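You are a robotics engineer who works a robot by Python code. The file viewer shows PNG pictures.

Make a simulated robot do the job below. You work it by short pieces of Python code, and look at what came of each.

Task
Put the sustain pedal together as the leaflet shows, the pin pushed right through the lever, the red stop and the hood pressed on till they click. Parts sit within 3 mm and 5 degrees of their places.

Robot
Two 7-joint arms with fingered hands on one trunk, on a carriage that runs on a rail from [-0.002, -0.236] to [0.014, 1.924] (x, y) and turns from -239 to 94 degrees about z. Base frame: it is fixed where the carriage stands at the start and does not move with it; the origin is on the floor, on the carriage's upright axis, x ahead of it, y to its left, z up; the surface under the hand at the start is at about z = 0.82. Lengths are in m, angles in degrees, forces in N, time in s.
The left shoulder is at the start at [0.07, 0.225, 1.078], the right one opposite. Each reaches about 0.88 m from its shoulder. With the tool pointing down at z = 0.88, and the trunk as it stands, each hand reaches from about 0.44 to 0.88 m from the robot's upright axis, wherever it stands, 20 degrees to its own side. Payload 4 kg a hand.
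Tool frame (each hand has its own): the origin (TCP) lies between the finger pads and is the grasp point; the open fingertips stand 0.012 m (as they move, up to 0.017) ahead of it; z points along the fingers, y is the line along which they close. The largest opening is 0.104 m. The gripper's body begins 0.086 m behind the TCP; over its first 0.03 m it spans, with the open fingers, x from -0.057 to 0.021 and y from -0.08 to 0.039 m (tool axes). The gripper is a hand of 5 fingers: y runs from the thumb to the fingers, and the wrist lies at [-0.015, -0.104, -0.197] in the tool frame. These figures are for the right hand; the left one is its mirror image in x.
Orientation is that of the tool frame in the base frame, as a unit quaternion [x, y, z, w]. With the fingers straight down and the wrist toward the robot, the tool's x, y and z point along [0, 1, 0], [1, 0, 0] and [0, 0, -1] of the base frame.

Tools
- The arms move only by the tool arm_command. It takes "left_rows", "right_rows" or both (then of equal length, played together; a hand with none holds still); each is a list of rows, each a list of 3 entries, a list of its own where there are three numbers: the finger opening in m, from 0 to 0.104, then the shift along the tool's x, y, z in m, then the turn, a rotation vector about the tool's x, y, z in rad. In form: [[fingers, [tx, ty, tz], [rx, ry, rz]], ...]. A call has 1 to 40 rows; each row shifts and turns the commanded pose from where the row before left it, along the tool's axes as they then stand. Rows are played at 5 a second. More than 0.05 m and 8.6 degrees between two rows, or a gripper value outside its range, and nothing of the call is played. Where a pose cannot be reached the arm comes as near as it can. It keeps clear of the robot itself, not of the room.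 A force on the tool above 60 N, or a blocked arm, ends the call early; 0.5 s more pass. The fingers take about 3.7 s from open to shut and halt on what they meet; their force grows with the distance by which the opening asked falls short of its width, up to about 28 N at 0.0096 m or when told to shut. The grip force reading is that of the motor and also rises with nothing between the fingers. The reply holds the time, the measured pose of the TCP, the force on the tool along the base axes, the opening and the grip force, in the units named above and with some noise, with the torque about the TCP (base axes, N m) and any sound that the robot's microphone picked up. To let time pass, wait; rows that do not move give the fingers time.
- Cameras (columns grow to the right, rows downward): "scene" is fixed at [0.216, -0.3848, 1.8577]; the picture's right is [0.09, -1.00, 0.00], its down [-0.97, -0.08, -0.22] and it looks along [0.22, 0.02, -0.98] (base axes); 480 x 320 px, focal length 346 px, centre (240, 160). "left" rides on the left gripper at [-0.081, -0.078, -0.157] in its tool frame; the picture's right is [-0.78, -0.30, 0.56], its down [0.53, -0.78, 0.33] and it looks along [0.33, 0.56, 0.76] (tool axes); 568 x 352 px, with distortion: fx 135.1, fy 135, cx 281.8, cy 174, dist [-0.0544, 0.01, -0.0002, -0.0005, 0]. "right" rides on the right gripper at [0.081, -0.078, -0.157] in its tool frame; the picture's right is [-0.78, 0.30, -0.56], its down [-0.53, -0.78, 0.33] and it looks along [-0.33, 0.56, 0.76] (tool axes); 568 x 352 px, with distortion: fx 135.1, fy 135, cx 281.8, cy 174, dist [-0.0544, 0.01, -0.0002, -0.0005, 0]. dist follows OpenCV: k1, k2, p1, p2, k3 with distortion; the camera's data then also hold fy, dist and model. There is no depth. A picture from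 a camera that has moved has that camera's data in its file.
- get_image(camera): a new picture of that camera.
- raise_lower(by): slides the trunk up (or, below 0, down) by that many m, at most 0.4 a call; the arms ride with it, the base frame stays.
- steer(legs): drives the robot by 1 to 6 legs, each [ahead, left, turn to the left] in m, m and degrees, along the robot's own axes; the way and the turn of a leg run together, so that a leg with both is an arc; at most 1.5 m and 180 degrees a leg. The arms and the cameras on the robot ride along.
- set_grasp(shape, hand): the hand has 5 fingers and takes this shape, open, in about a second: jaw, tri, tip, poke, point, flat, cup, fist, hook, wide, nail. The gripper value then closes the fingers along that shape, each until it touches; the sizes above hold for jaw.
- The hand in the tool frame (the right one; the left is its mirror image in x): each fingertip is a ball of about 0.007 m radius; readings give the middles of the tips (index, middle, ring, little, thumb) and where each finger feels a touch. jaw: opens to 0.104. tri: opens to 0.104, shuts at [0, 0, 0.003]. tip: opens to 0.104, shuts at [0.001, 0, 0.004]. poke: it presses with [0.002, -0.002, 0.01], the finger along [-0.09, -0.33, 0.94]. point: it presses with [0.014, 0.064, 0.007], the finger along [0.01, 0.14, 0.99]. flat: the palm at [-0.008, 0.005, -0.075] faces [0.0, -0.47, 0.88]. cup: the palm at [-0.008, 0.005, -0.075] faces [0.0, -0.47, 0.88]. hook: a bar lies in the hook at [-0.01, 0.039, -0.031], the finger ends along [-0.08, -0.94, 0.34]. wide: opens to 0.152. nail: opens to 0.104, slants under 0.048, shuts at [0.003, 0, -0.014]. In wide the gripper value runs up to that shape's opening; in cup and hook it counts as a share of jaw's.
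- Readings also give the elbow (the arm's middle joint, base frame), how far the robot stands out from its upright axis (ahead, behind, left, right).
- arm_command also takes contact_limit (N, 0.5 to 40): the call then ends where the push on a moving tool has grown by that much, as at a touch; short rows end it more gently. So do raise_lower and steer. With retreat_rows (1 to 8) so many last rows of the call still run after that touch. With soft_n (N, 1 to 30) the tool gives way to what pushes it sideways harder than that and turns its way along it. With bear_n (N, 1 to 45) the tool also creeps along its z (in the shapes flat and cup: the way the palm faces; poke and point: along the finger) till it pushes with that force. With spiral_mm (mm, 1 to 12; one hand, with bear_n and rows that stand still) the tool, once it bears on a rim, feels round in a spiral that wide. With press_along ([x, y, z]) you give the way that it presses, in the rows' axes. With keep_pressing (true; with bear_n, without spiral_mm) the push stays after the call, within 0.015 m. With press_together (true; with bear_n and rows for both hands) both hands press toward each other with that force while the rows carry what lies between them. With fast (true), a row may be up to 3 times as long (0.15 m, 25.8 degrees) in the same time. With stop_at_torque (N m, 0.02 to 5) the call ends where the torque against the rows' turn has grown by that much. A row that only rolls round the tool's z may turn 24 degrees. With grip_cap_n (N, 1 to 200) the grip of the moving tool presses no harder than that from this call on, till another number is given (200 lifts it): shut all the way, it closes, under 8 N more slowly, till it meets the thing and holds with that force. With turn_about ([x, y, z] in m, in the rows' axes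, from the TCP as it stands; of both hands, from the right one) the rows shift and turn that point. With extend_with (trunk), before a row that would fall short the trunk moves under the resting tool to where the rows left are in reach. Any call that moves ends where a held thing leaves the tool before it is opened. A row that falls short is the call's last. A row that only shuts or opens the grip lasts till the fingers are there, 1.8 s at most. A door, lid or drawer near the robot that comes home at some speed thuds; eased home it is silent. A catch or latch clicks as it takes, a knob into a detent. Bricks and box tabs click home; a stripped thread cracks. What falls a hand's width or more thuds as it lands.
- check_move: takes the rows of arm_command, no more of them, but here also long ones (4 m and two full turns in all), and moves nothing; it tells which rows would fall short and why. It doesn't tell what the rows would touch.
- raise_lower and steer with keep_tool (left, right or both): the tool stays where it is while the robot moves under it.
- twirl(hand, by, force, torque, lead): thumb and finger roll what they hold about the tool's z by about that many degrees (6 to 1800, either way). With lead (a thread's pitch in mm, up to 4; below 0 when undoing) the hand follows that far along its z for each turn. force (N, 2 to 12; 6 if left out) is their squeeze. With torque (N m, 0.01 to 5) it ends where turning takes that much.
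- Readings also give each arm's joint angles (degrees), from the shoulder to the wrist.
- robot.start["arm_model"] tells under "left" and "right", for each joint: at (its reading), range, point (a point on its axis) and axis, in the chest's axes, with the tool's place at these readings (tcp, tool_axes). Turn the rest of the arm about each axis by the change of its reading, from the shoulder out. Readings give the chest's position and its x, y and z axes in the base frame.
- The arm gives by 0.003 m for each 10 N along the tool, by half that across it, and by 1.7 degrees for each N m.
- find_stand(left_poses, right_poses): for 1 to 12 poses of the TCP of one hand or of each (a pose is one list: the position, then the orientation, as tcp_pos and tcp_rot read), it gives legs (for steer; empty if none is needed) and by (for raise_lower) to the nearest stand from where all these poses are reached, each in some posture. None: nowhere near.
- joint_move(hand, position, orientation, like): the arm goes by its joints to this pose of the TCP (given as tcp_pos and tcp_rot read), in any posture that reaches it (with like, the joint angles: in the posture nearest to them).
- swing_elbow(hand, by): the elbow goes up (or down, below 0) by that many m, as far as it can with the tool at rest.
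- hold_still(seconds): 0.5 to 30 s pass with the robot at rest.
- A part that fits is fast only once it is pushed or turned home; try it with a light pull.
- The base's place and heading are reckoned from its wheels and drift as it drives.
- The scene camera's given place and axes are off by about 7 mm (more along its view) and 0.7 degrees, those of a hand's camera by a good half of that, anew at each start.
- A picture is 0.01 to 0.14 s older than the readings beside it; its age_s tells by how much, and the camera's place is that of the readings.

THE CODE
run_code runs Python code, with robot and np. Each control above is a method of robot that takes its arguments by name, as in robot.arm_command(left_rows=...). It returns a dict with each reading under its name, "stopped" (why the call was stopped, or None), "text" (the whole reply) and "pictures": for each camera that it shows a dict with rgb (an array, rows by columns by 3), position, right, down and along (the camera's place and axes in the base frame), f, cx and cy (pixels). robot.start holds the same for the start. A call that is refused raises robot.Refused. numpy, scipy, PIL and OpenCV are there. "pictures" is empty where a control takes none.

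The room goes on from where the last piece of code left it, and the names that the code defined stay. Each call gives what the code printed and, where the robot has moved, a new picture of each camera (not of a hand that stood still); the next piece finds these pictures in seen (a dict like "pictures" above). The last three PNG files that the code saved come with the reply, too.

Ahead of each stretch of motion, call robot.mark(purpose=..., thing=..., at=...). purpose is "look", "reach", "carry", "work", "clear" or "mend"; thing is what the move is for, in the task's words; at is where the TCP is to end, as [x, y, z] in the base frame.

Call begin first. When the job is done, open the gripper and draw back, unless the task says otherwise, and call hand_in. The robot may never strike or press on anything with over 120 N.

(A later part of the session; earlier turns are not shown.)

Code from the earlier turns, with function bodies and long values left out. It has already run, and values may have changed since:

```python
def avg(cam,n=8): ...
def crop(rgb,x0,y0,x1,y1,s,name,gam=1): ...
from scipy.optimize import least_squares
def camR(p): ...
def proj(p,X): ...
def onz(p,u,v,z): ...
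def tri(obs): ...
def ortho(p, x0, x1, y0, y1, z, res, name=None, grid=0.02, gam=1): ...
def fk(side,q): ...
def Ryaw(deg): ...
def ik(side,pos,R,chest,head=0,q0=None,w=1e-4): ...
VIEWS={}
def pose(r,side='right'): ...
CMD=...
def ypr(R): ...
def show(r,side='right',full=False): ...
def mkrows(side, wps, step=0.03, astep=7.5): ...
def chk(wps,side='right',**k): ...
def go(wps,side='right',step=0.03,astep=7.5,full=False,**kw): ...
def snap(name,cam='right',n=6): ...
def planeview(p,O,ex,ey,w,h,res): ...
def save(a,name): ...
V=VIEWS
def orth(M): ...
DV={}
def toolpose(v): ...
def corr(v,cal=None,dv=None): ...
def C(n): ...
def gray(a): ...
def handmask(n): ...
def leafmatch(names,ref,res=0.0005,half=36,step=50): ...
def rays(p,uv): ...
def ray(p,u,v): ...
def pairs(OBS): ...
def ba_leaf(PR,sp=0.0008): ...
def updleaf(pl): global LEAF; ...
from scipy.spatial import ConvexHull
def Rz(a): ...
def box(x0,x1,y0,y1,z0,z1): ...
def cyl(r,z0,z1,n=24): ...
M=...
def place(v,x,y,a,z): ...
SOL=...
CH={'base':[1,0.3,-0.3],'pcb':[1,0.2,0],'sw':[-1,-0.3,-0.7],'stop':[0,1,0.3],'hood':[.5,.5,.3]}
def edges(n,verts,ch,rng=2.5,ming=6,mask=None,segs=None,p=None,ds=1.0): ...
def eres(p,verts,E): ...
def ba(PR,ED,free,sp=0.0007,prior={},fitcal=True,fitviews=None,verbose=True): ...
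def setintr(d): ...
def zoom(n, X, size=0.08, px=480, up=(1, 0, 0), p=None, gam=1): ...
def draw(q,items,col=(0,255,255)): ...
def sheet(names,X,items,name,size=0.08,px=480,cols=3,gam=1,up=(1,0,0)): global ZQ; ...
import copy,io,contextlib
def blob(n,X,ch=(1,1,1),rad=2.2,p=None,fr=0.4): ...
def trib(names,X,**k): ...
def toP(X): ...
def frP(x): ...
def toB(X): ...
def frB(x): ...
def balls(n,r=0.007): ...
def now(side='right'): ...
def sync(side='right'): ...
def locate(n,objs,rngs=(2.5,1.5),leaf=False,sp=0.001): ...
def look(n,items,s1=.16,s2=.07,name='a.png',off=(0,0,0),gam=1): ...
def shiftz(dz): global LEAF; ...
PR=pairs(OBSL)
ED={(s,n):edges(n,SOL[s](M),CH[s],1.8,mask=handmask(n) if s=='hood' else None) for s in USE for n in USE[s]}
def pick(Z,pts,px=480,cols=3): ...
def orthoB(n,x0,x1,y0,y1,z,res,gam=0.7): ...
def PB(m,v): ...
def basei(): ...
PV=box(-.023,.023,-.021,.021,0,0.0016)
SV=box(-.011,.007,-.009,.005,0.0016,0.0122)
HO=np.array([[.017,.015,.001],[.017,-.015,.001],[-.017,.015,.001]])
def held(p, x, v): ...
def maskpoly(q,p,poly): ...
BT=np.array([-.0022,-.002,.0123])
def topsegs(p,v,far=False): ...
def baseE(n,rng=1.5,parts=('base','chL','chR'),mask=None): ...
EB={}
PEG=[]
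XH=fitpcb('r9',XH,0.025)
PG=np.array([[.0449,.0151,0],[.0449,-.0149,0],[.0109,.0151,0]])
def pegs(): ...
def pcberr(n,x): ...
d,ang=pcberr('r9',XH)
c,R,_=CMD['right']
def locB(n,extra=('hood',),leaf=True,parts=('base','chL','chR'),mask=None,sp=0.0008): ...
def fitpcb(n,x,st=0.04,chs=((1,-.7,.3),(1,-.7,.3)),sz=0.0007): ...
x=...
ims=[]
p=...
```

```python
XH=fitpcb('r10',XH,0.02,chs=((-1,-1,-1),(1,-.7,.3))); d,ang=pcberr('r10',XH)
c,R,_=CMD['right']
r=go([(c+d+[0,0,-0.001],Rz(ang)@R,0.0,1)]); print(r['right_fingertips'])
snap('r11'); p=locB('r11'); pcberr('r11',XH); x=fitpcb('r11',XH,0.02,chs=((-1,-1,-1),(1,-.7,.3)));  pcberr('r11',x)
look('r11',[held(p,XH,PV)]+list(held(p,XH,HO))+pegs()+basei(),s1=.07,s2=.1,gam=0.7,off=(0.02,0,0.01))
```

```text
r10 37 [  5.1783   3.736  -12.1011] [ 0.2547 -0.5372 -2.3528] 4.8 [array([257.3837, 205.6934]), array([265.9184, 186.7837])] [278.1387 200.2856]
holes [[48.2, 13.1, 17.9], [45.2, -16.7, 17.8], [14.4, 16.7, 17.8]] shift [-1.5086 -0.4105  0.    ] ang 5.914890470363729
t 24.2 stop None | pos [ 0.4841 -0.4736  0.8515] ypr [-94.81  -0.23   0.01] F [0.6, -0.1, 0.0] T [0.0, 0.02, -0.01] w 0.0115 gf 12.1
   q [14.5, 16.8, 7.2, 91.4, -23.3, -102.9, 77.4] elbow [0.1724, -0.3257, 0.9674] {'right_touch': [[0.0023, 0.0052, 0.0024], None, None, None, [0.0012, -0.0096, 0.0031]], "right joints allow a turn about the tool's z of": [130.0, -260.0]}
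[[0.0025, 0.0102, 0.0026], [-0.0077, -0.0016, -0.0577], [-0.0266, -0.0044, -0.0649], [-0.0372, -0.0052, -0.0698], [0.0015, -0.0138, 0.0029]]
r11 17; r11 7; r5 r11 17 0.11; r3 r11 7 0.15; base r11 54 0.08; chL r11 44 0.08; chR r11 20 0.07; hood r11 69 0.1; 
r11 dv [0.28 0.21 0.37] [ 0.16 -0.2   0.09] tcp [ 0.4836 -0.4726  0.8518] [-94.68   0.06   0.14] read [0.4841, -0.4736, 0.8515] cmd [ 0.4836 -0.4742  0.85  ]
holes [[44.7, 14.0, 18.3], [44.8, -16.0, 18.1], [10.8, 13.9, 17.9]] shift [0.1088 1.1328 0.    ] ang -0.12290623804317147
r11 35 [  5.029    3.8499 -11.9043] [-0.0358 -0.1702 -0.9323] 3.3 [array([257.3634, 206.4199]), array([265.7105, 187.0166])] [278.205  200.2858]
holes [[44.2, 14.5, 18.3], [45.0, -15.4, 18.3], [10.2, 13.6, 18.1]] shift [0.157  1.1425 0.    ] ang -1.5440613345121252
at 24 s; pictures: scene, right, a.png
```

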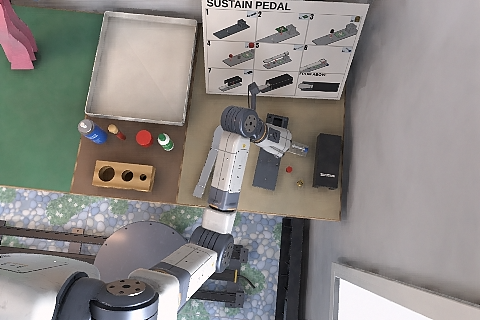

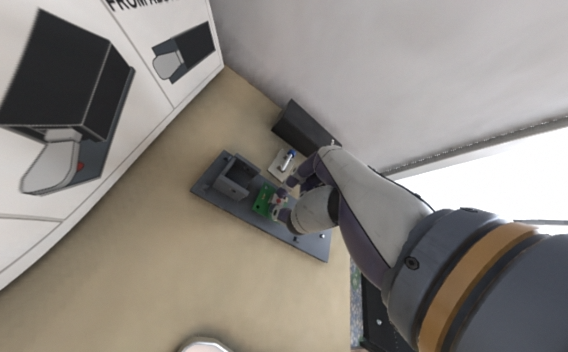

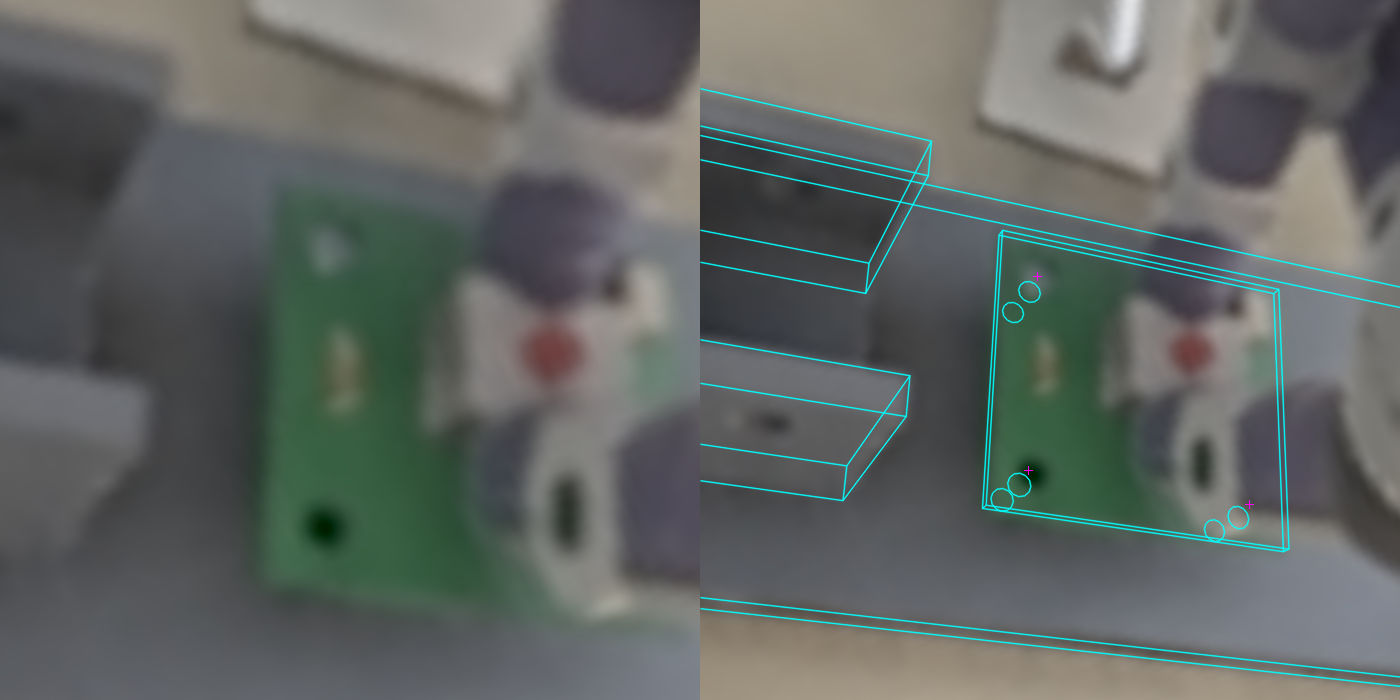

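```python
XH=x; d,ang=pcberr('r11',XH)
c,R,_=CMD['right']
r=go([(c+d+[0,0,-0.001],Rz(ang)@R,0.0,1),(c+d+[0,0,-0.013],None,0.0,11)],contact_limit=3); print(r['right_fingertips'])
snap('r12'); p=locB('r12'); pcberr('r12',XH)
look('r12',[held(p,XH,PV)]+list(held(p,XH,HO))+pegs()+basei(),s1=.07,s2=.1,gam=0.7,off=(0.02,0,0.01))
```

```text
holes [[44.2, 14.5, 18.3], [45.0, -15.4, 18.3], [10.2, 13.6, 18.1]] shift [0.157  1.1425 0.    ] ang -1.5440613345121252
t 26.8 stop stopped in row 11 (right hand): the force on the tool changed by as much as was asked; the commanded pose now lies on the row's line, as far along as the tool got | pos [ 0.4841 -0.4732  0.8416] ypr [-96.19  -0.23   0.01] F [0.2, 0.5, 1.0] T [0.0, 0.01, 0.0] w 0.0128 gf 11.9
   q [14.6, 16.1, 7.3, 89.9, -24.0, -102.2, 79.0] elbow [0.1722, -0.3215, 0.9644] {'right_touch': [[0.0014, 0.0052, 0.0024], None, None, None, [0.0013, -0.0092, 0.0023]], "right joints allow a turn about the tool's z of": [120.0, -260.0], 'stopped in row 11 (right hand)': "the force on the tool changed by as much as was asked; the commanded pose now lies on the row's line, as far along as the tool got"}
[[0.0025, 0.0102, 0.0026], [-0.0077, -0.0016, -0.0577], [-0.0266, -0.0044, -0.0649], [-0.0372, -0.0052, -0.0698], [0.0016, -0.0132, 0.0023]]
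r12 12; r12 4; r5 r12 12 0.1; r3 r12 4 0.1; base r12 47 0.04; chL r12 45 0.08; chR r12 21 0.06; hood r12 78 0.1; 
r12 dv [-0.9  -0.27  0.49] [ 0.17 -0.05  0.03] tcp [ 0.4839 -0.4714  0.8426] [-95.98   0.03   0.11] read [0.4841, -0.4732, 0.8416] cmd [ 0.4841 -0.4732  0.8416]
holes [[44.8, 15.2, 9.1], [45.0, -14.8, 9.1], [10.8, 15.1, 8.9]] shift [-0.0189 -0.0154  0.    ] ang -0.23892162875963197
at 27 s; pictures: scene, right, a.png
```

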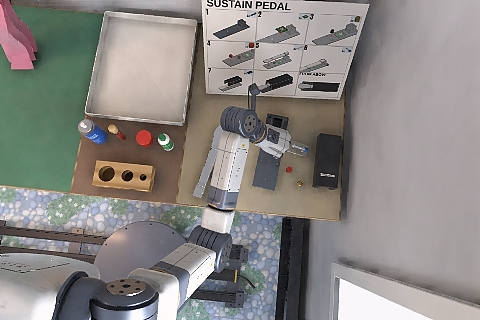

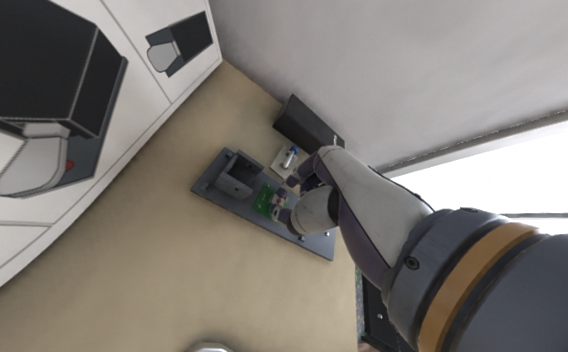

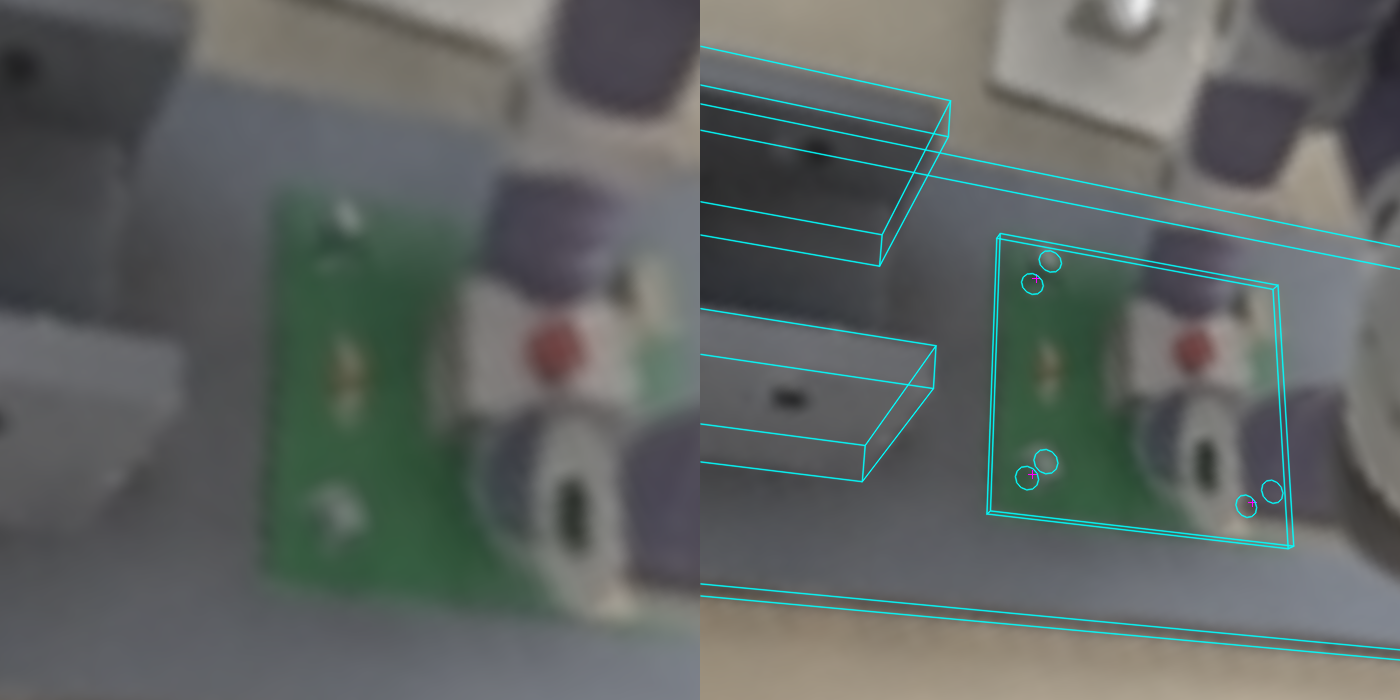

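```python
M.update(gx=0.372,gy=-0.558,gr=0.0075,gH=0.016)
SOL['spr']=lambda m:place(cyl(m['gr'],0,m['gH']),m['gx'],m['gy'],0,m['zt']); CH['spr']=[-0.5,0,1]
for rng in(4,2,1.5):
    ba({},{('spr',n):edges(n,SOL['spr'](M),CH['spr'],rng) for n in('r0','r2','r3','r5','r6','r7')},['gx','gy','gr','gH'],fitcal=False,fitviews=[],verbose=rng==1.5)
sheet(['r0','r2','r3','r5','r6','r7'],[M['gx'],M['gy'],0.83],[SOL['spr'](M)],'b.png',size=.04)
c,R,_=CMD['right']
robot.mark(purpose='clear',thing='green switch board',at=list(c+[0,0,0.05]))
r=go([(None,None,0.024,1)]); 
r=go([(c+[0,0,0.025],None,0.024,2),((0.46,-0.49,0.895),Ryaw(-70),0.05)])
snap('r13'); p=locB('r13')
look('r13',[frB(PV+[.0279,0,.007]),frB(SV+[.0279,0,.007])]+pegs()+basei(),s1=.1,s2=.1,gam=0.7,off=(0.025,-0.01,0.06))
```

```text
spr r0 26 0.52; spr r2 26 0.4; spr r3 30 0.26; spr r5 32 0.41; spr r6 33 0.3; spr r7 34 0.22; 
cost 177.4359886690417
{'gx': 375.51, 'gy': -559.29, 'gr': 7.17, 'gH': 13.55}
t 28.0 stop None | pos [ 0.4839 -0.4731  0.8416] ypr [-96.19  -0.23   0.01] F [-0.6, 0.1, 0.2] T [-0.01, 0.02, 0.0] w 0.0237 gf 0.1
   q [14.5, 16.1, 7.3, 89.9, -24.0, -102.2, 78.9] elbow [0.1722, -0.3215, 0.9644] {'left_mean force': [0.0, -0.16, -0.29], 'right_mean force': [0.28, -0.17, 0.87], "right joints allow a turn about the tool's z of": [120.0, -260.0]}
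t 29.6 stop None | pos [ 0.4594 -0.49    0.8966] ypr [-69.96   0.17  -0.32] F [-0.1, -0.3, 0.5] T [0.01, 0.0, 0.0] w 0.0504 gf 0.2
   q [4.8, 24.2, 11.8, 107.3, -8.7, -97.4, 56.3] elbow [0.1151, -0.3661, 0.9745] {"right joints allow a turn about the tool's z of": [170.0, -250.0]}
r13 36; r13 28; r5 r13 36 0.07; r3 r13 28 0.09; base r13 65 0.07; chL r13 33 0.12; chR r13 16 0.16; hood r13 35 0.07; 
r13 dv [-1.2   0.22  0.2 ] [0.12 0.02 0.  ] tcp [ 0.4594 -0.4874  0.8964] [-69.86   0.25  -0.19] read [0.4594, -0.49, 0.8966] cmd [ 0.46  -0.49   0.895]
at 30 s; pictures: scene, right, b.png, a.png
```

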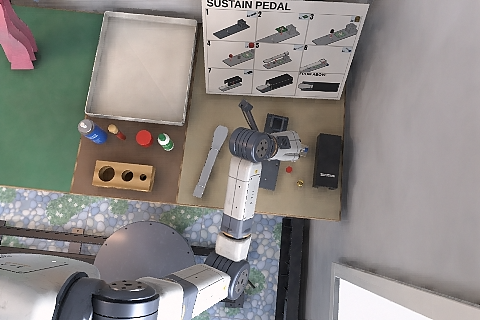

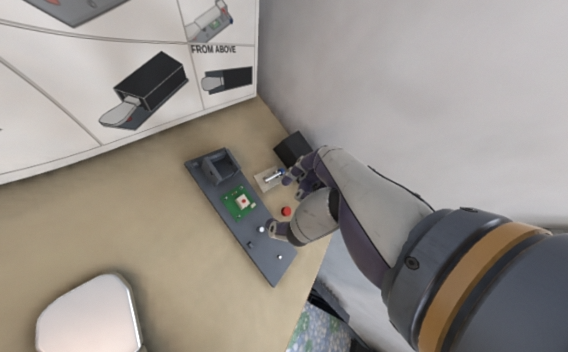

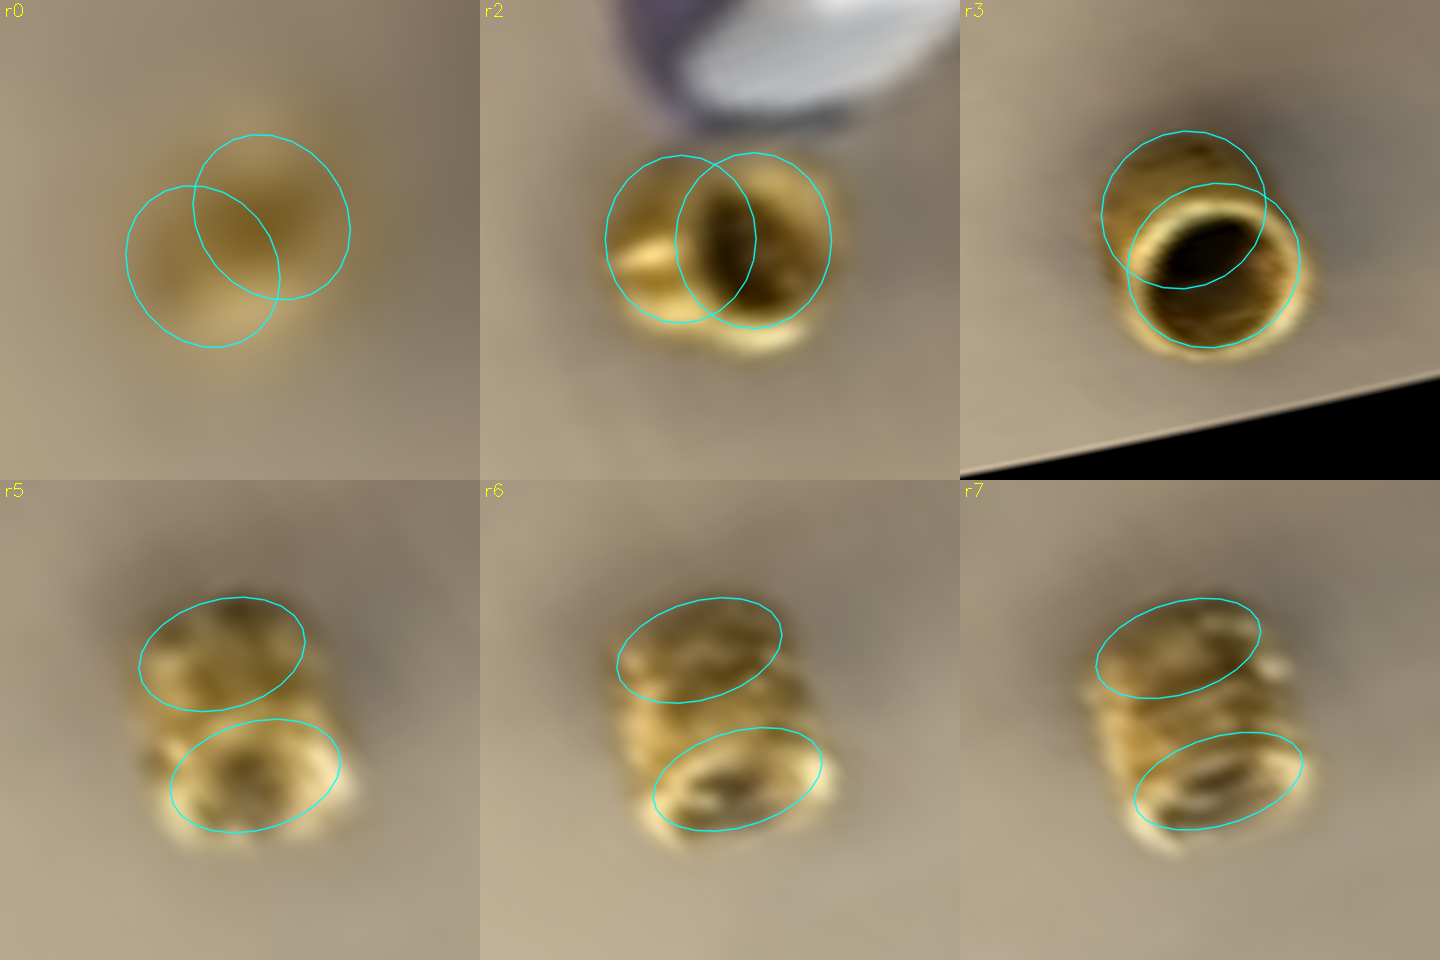

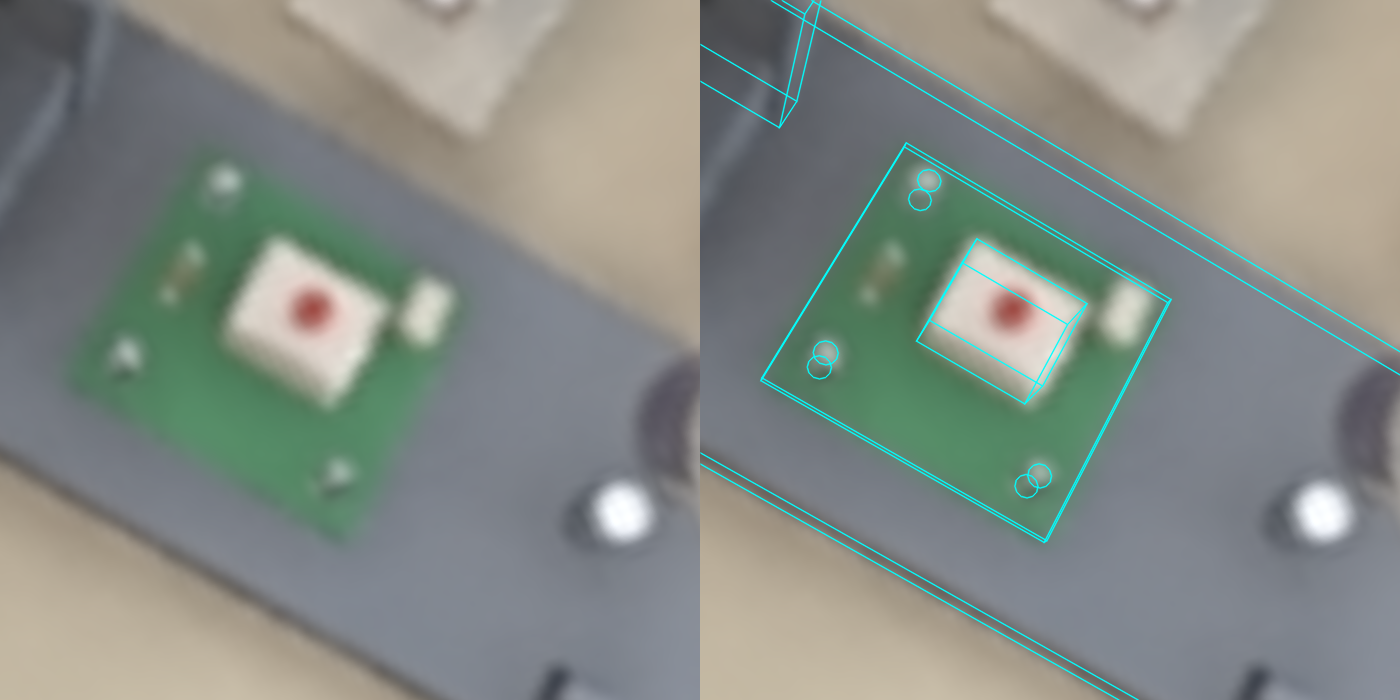

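```python
M.update(gx=0.375,gy=-0.5595,gr=0.008,gH=0.0143)
robot.mark(purpose='reach',thing='spring',at=[M['gx'],M['gy'],0.836])
r=robot.set_grasp(shape='tri',hand='right'); show(r); print(r['right_fingertips'])
r=go([((0.378,-0.55,0.888),Ryaw(3),0.03,11),((M['gx'],M['gy']+0.001,0.868),None,0.03,2)]); print(r['right_fingertips'])
snap('r14'); p=locB('r14',extra=('stop',))
look('r14',balls('r14')+[SOL['spr'](M),SOL['hood'](M),SOL['stop'](M)],s1=.16,s2=.1)
```

```text
t 30.5 stop None | pos [ 0.4603 -0.4884  0.8956] ypr [-70.08   0.17  -0.32] F [-0.1, -0.4, -0.2] T [0.02, 0.01, -0.02] w 0.0957 gf 0.0
   q [4.9, 24.2, 11.8, 107.2, -8.7, -97.4, 56.4] elbow [0.1175, -0.3697, 0.9732] {}
[[0.0084, 0.058, 0.003], [-0.0093, 0.0526, 0.0043], [-0.0252, -0.0066, -0.0553], [-0.0368, -0.0084, -0.0622], [0.0009, -0.0593, 0.0019]]
t 33.6 stop None | pos [ 0.3767 -0.558   0.8708] ypr [ 2.92  0.25 -0.24] F [0.3, -1.0, 0.3] T [0.04, -0.01, 0.01] w 0.0306 gf 0.1
   q [-29.4, 45.0, 34.3, 99.3, 65.1, -57.9, -22.9] elbow [-0.0289, -0.476, 1.0686] {"right joints allow a turn about the tool's z of": [260.0, -160.0]}
[[0.0086, 0.0217, 0.0038], [-0.0095, 0.0226, 0.0036], [-0.0252, -0.0066, -0.0553], [-0.0359, -0.0085, -0.0617], [-0.0003, -0.0225, 0.0029]]
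r14 44; r14 103; r5 r14 44 0.06; r3 r14 103 0.04; base r14 47 0.06; chL r14 8 0.16; chR r14 7 0.29; stop r14 26 0.06; 
r14 dv [-0.44  0.28 -0.35] [-0.01  0.1  -0.12] tcp [ 0.3758 -0.557   0.8698] [ 2.87  0.28 -0.3 ] read [0.3767, -0.558, 0.8708] cmd [ 0.375  -0.5585  0.868 ]
at 34 s; pictures: scene, right, a.png
```

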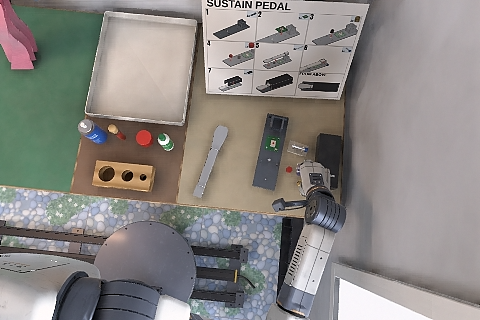

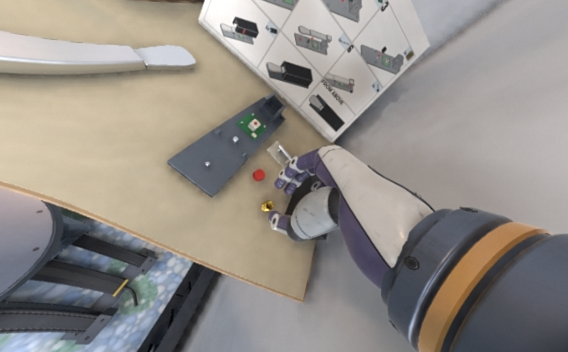

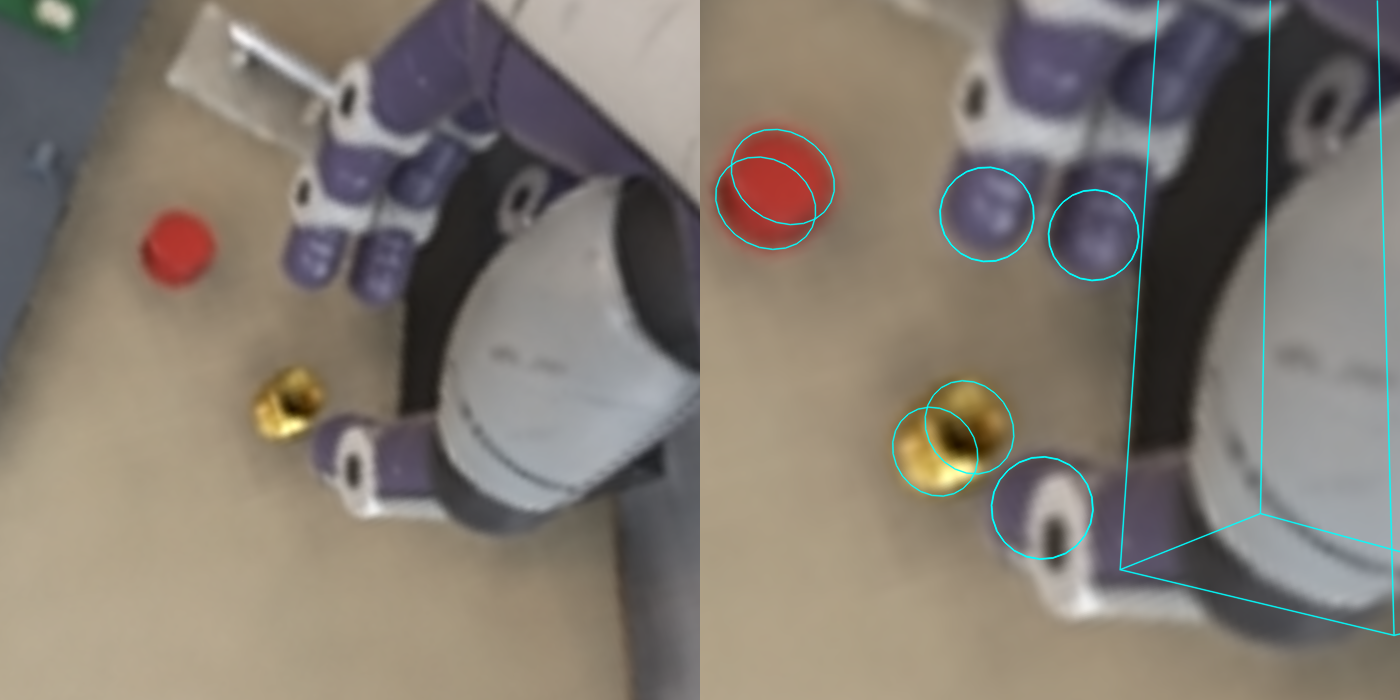

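```python
def tocmd(n,X): # command that should bring the true TCP to X, given the offset seen in view n
    return np.array(X,float)+(VIEWS[n]['cmd'][0]-C(n)['tcp'])
R=CMD['right'][1]
G=np.array([M['gx'],M['gy'],0.8350])-R@[-0.0004,0.001,0]
g=tocmd('r14',G); g[2]=0.8345
r=go([(g+[0,0,0.018],None,0.027,3),(g,None,0.027,5)],contact_limit=3); print(r['right_fingertips'])
snap('r15'); p=locB('r15',extra=('stop',)); print('spring in tool',([M['gx'],M['gy'],M['zt']]-p['tcp'])@p['Rt'])
look('r15',balls('r15')+[SOL['spr'](M),SOL['hood'](M),SOL['stop'](M)],s1=.16,s2=.08)
```

```text
t 35.7 stop None | pos [ 0.3732 -0.5627  0.8369] ypr [ 2.92  0.25 -0.24] F [-0.2, 0.5, 0.8] T [0.01, 0.02, -0.01] w 0.028 gf 0.1
   q [-27.9, 43.4, 31.1, 94.8, 65.0, -54.4, -26.6] elbow [-0.0284, -0.4672, 1.0556] {"right joints allow a turn about the tool's z of": [250.0, -160.0]}
[[0.0091, 0.0206, 0.0034], [-0.0088, 0.0212, 0.0043], [-0.0255, -0.0064, -0.056], [-0.0359, -0.0085, -0.0617], [0.0002, -0.0214, 0.0028]]
r15 50; r15 70; r5 r15 50 0.07; r3 r15 70 0.07; base r15 46 0.06; chL r15 6 0.07; chR r15 6 0.15; stop r15 20 0.04; 
r15 dv [-0.57  0.59 -0.2 ] [-0.06  0.01 -0.06] tcp [ 0.3734 -0.5605  0.8369] [ 2.87  0.34 -0.35] read [0.3732, -0.5627, 0.8369] cmd [ 0.3731 -0.5607  0.8345]
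spring in tool [0.001  0.0017 0.0142]
at 36 s; pictures: scene, right, a.png
```

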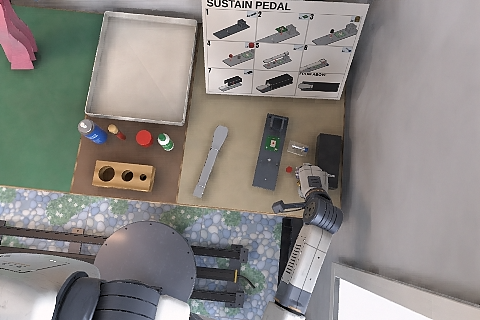

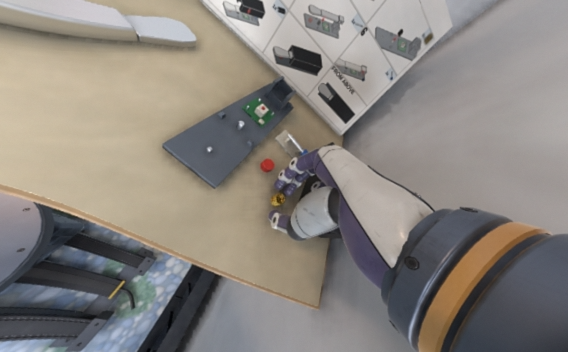

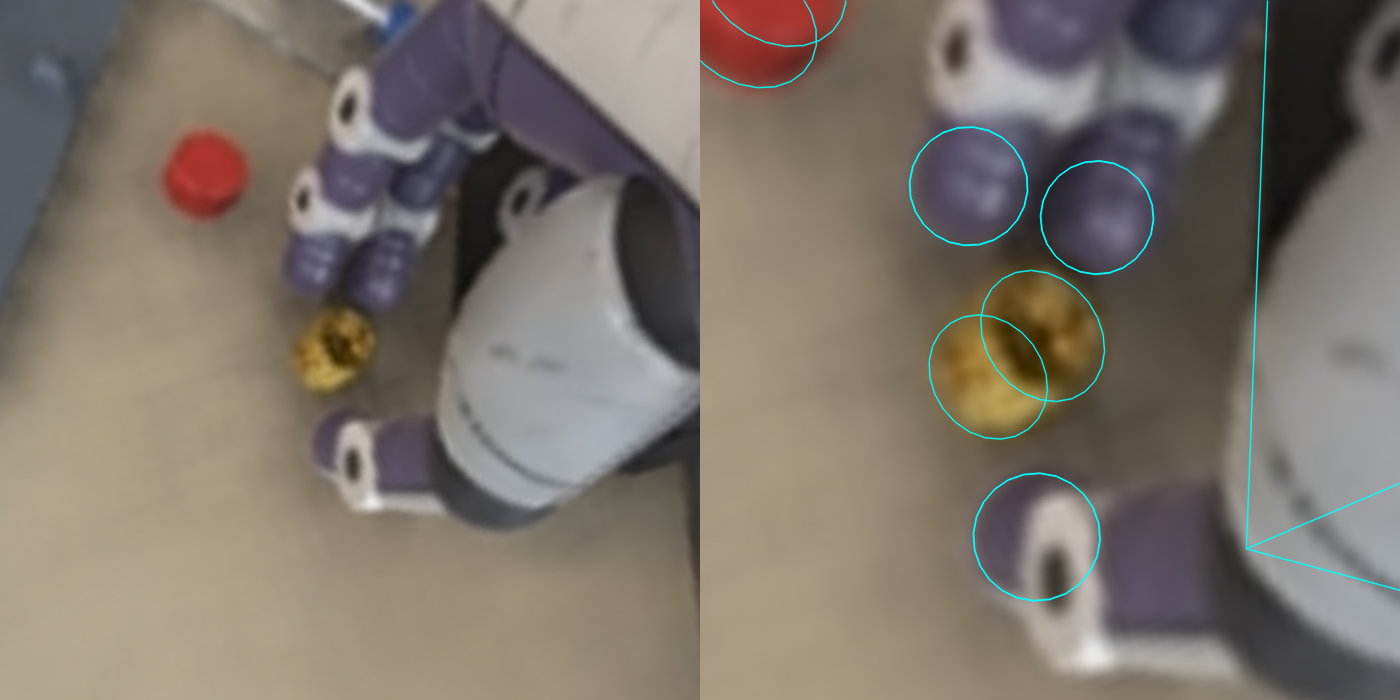

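```python
c=CMD['right'][0].copy()
r=go([(c+[0,0.0007,-0.002],None,0.0,1),(None,None,0.0,2)],grip_cap_n=5); print(r['right_fingertips'])
snap('r16'); p=locB('r16',extra=('stop',)); print('spring in tool',([M['gx'],M['gy'],M['zt']]-p['tcp'])@p['Rt'])
look('r16',balls('r16')+[SOL['spr'](M)],s1=.08,s2=.08)
```

```text
t 36.8 stop None | pos [ 0.3742 -0.5597  0.8342] ypr [ 2.92  0.33 -0.15] F [-0.2, -0.5, 0.4] T [0.03, 0.01, -0.01] w 0.007 gf 3.8
   q [-27.9, 43.2, 30.9, 94.9, 64.7, -54.1, -26.6] elbow [-0.027, -0.4643, 1.056] {'left_mean force': [-0.24, 0.05, -0.04], 'right_mean force': [-0.11, 0.08, 0.46], 'right_touch': [[0.0052, 0.0036, 0.0043], [-0.0068, 0.0064, 0.004], None, None, [-0.0009, -0.0078, 0.0028]], "right joints allow a turn about the tool's z of": [250.0, -160.0]}
[[0.0084, 0.008, 0.0039], [-0.0087, 0.0109, 0.0043], [-0.0255, -0.0064, -0.056], [-0.0359, -0.0085, -0.0617], [0.0001, -0.0144, 0.0027]]
r16 49; r16 68; r5 r16 49 0.07; r3 r16 68 0.06; base r16 46 0.06; chL r16 6 0.11; chR r16 6 0.11; stop r16 19 0.08; 
r16 dv [0.46 0.21 0.57] [-0.12 -0.   -0.04] tcp [ 0.3734 -0.5587  0.8345] [ 2.84  0.29 -0.38] read [0.3742, -0.5597, 0.8342] cmd [ 0.3731 -0.56    0.8325]
spring in tool [-0.0008  0.0016  0.0118]
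at 37 s; pictures: scene, right, a.png
```

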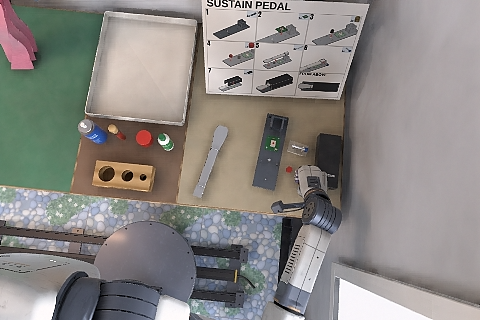

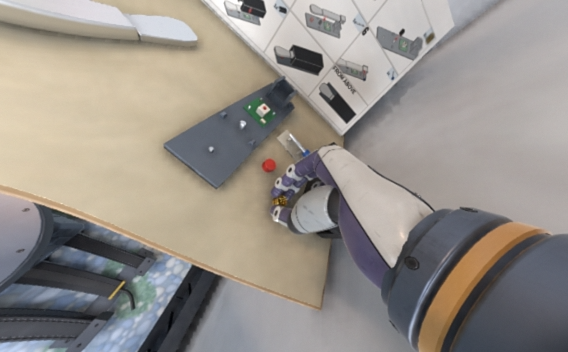

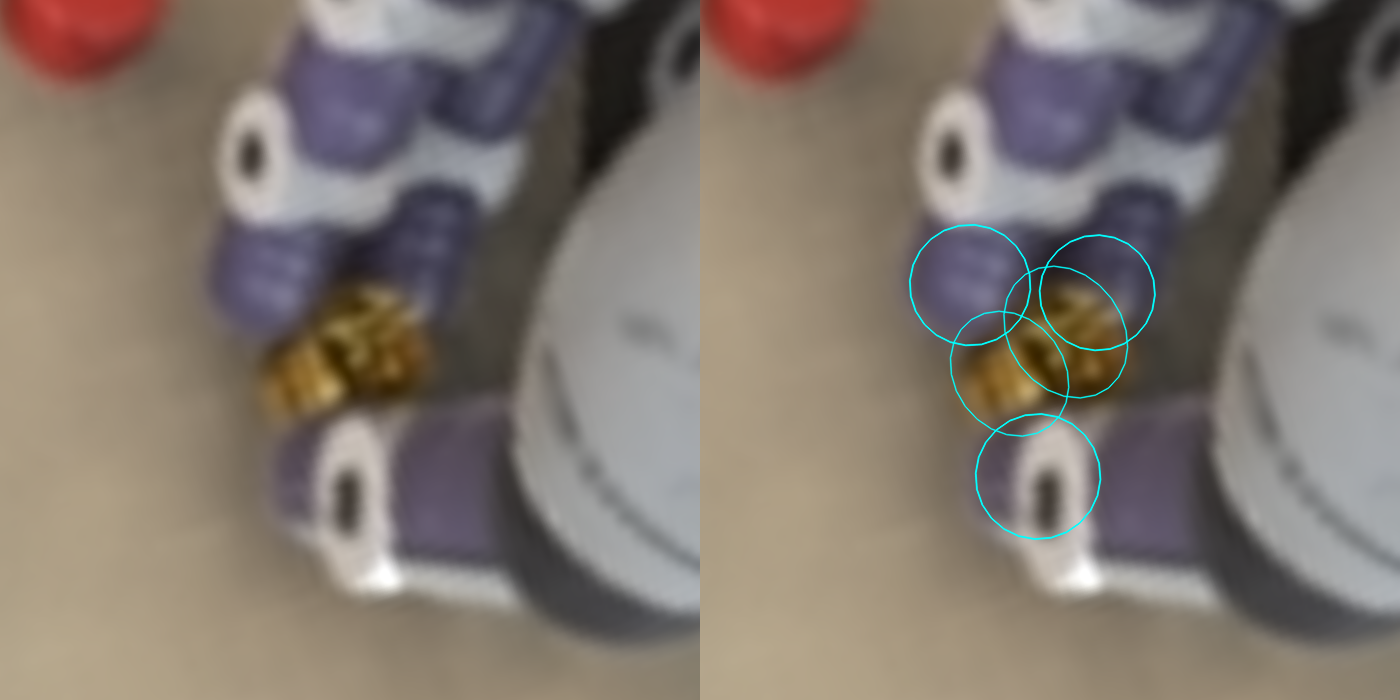

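```python
c,R,_=CMD['right']; c=c.copy()
POST=np.array([-0.0276,0.0,0]); STUD=np.array([-0.0846,0.0002,0])
T=frB(POST)-R@[-0.0012,-0.0003,0]; T[2]=0.858
robot.mark(purpose='carry',thing='spring',at=[T[0],T[1],0.842])
t=T+[0,-0.001,-0.001]
r=go([(c+[0,0.002,0.012],None,0.0,2),(c+[0.012,0.025,0.036],None,0.0,2),(t+[-0.004,-0.008,0.012],None,0.0,4),(t,None,0.0,2)]); print(r['right_fingertips'])
snap('r17'); p=locB('r17',extra=())
XS=np.array([-0.0012,0.0003,-0.0118,0,0,0]); SPV=cyl(0.008,0,0.0143)
print('spring bottom in B',toB(held(p,XS,[0,0,0]))*1000)
look('r17',[held(p,XS,SPV),frB(cyl(.004,.007,.018)+POST),frB(cyl(.0025,.007,.013)+STUD)]+basei(),s1=.08,s2=.08)
```

```text
t 39.3 stop None | pos [ 0.4357 -0.4611  0.8575] ypr [ 2.92  0.33 -0.15] F [-0.3, -0.3, 0.0] T [-0.04, -0.02, -0.01] w 0.0053 gf 5.2
   q [-17.7, 42.4, 17.6, 106.1, 48.0, -59.4, -5.2] elbow [0.0135, -0.4605, 1.0376] {'right_touch': [[0.0032, 0.0031, 0.0039], [-0.0065, 0.007, 0.0037], None, None, [-0.0021, -0.0067, 0.0031]], "right joints allow a turn about the tool's z of": [250.0, -180.0]}
[[0.0083, 0.0061, 0.0038], [-0.0087, 0.0109, 0.0043], [-0.0246, -0.0043, -0.0629], [-0.0361, -0.0064, -0.0694], [0.0001, -0.0132, 0.0034]]
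r17 25; r17 126; r5 r17 25 0.09; r3 r17 126 0.07; base r17 44 0.12; chL r17 9 0.3; 
r17 dv [0.25 1.33 1.49] [ 0.01  0.02 -0.01] tcp [ 0.4351 -0.4608  0.8583] [ 2.86  0.35 -0.32] read [0.4357, -0.4611, 0.8575] cmd [ 0.4345 -0.4611  0.857 ]
spring bottom in B [-26.9446  -0.6761  23.8248]
at 39 s; pictures: scene, right, a.png
```

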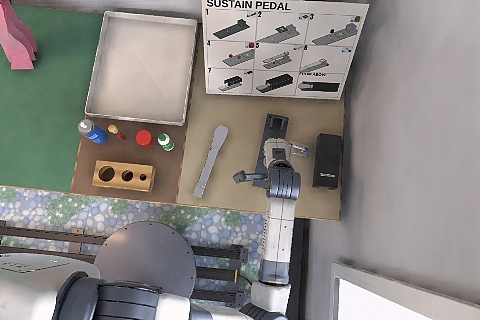

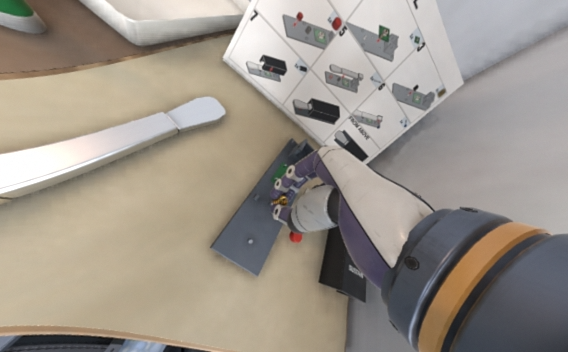

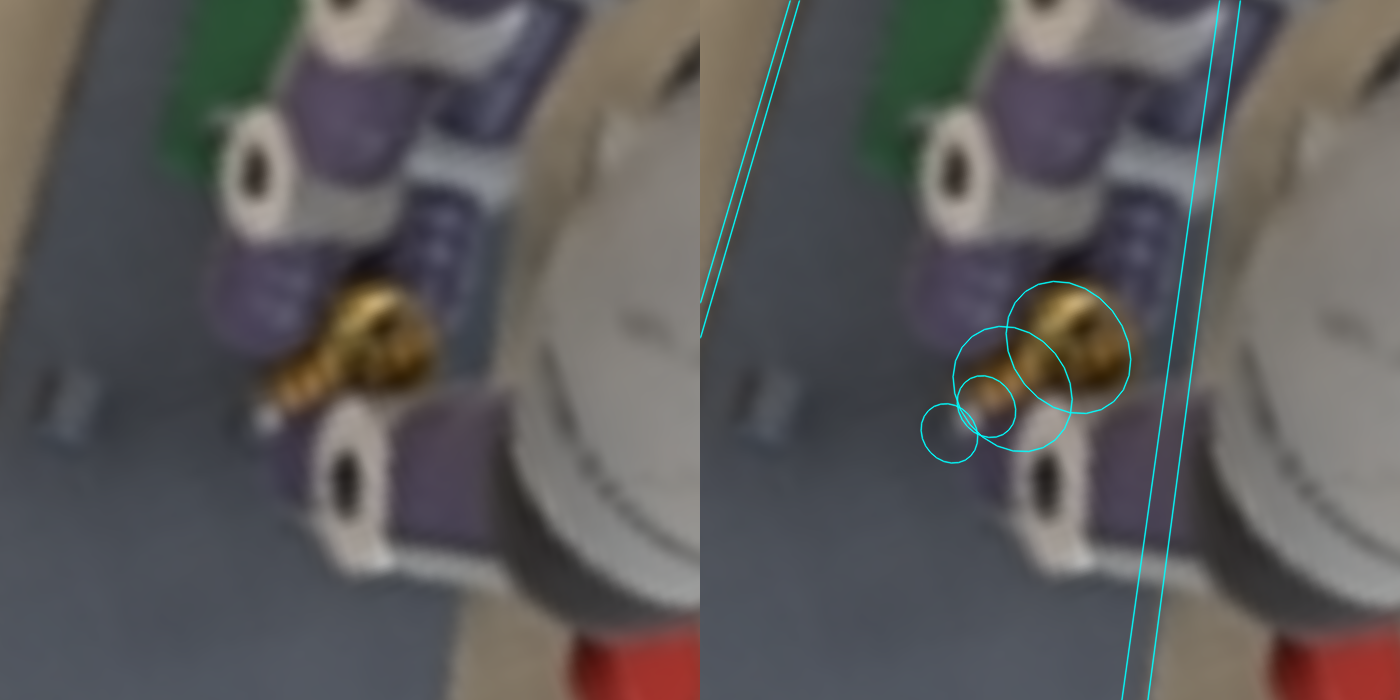

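```python
XS=np.array([-0.0024,-0.0001,-0.0118,0,0,0])
d=frB(POST)-held(p,XS,[0,0,0]); d[2]=0; print(d)
c=CMD['right'][0].copy()
r=go([(c+d+[0,0,-0.003],None,0.0,1),(c+d+[0,0,-0.019],None,0.0,12)],contact_limit=2.5); print(r['right_fingertips'])
snap('r18'); p=locB('r18',extra=())
print('spring bottom in B',toB(held(p,XS,[0,0,0]))*1000)
look('r18',[held(p,XS,SPV),frB(cyl(.004,.007,.018)+POST),frB(cyl(.0025,.007,.013)+STUD)]+basei(),s1=.08,s2=.08)
```

```text
[-0.001   0.0019  0.    ]
t 41.9 stop stopped in row 11 (right hand): the force on the tool changed by as much as was asked; the commanded pose now lies on the row's line, as far along as the tool got | pos [ 0.4335 -0.4599  0.8451] ypr [ 3.    0.25 -0.24] F [2.5, 0.0, 0.1] T [-0.01, -0.04, 0.01] w 0.0056 gf 3.3
   q [-18.0, 41.5, 16.6, 105.2, 47.1, -57.7, -5.8] elbow [0.0104, -0.4539, 1.0328] {'right_touch': [[0.0032, 0.0035, 0.0029], [-0.0071, 0.0068, 0.0033], None, None, [-0.0032, -0.0071, 0.0036]], "right joints allow a turn about the tool's z of": [240.0, -180.0], 'stopped in row 11 (right hand)': "the force on the tool changed by as much as was asked; the commanded pose now lies on the row's line, as far along as the tool got"}
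[[0.0078, 0.0056, 0.0041], [-0.0087, 0.012, 0.0047], [-0.0248, -0.0064, -0.062], [-0.0363, -0.007, -0.0689], [0.0005, -0.0125, 0.0029]]
r18 30; r18 126; r5 r18 30 0.06; r3 r18 126 0.06; base r18 9 0.17; chL r18 3 0.02; 
r18 dv [ 1.76 -0.17 -0.18] [-0.05 -0.08  0.02] tcp [ 0.4344 -0.4586  0.8446] [ 2.94  0.21 -0.32] read [0.4335, -0.4599, 0.8451] cmd [ 0.4335 -0.4599  0.8451]
spring bottom in B [-27.3728   0.3557  10.1434]
at 42 s; pictures: scene, right, a.png
```

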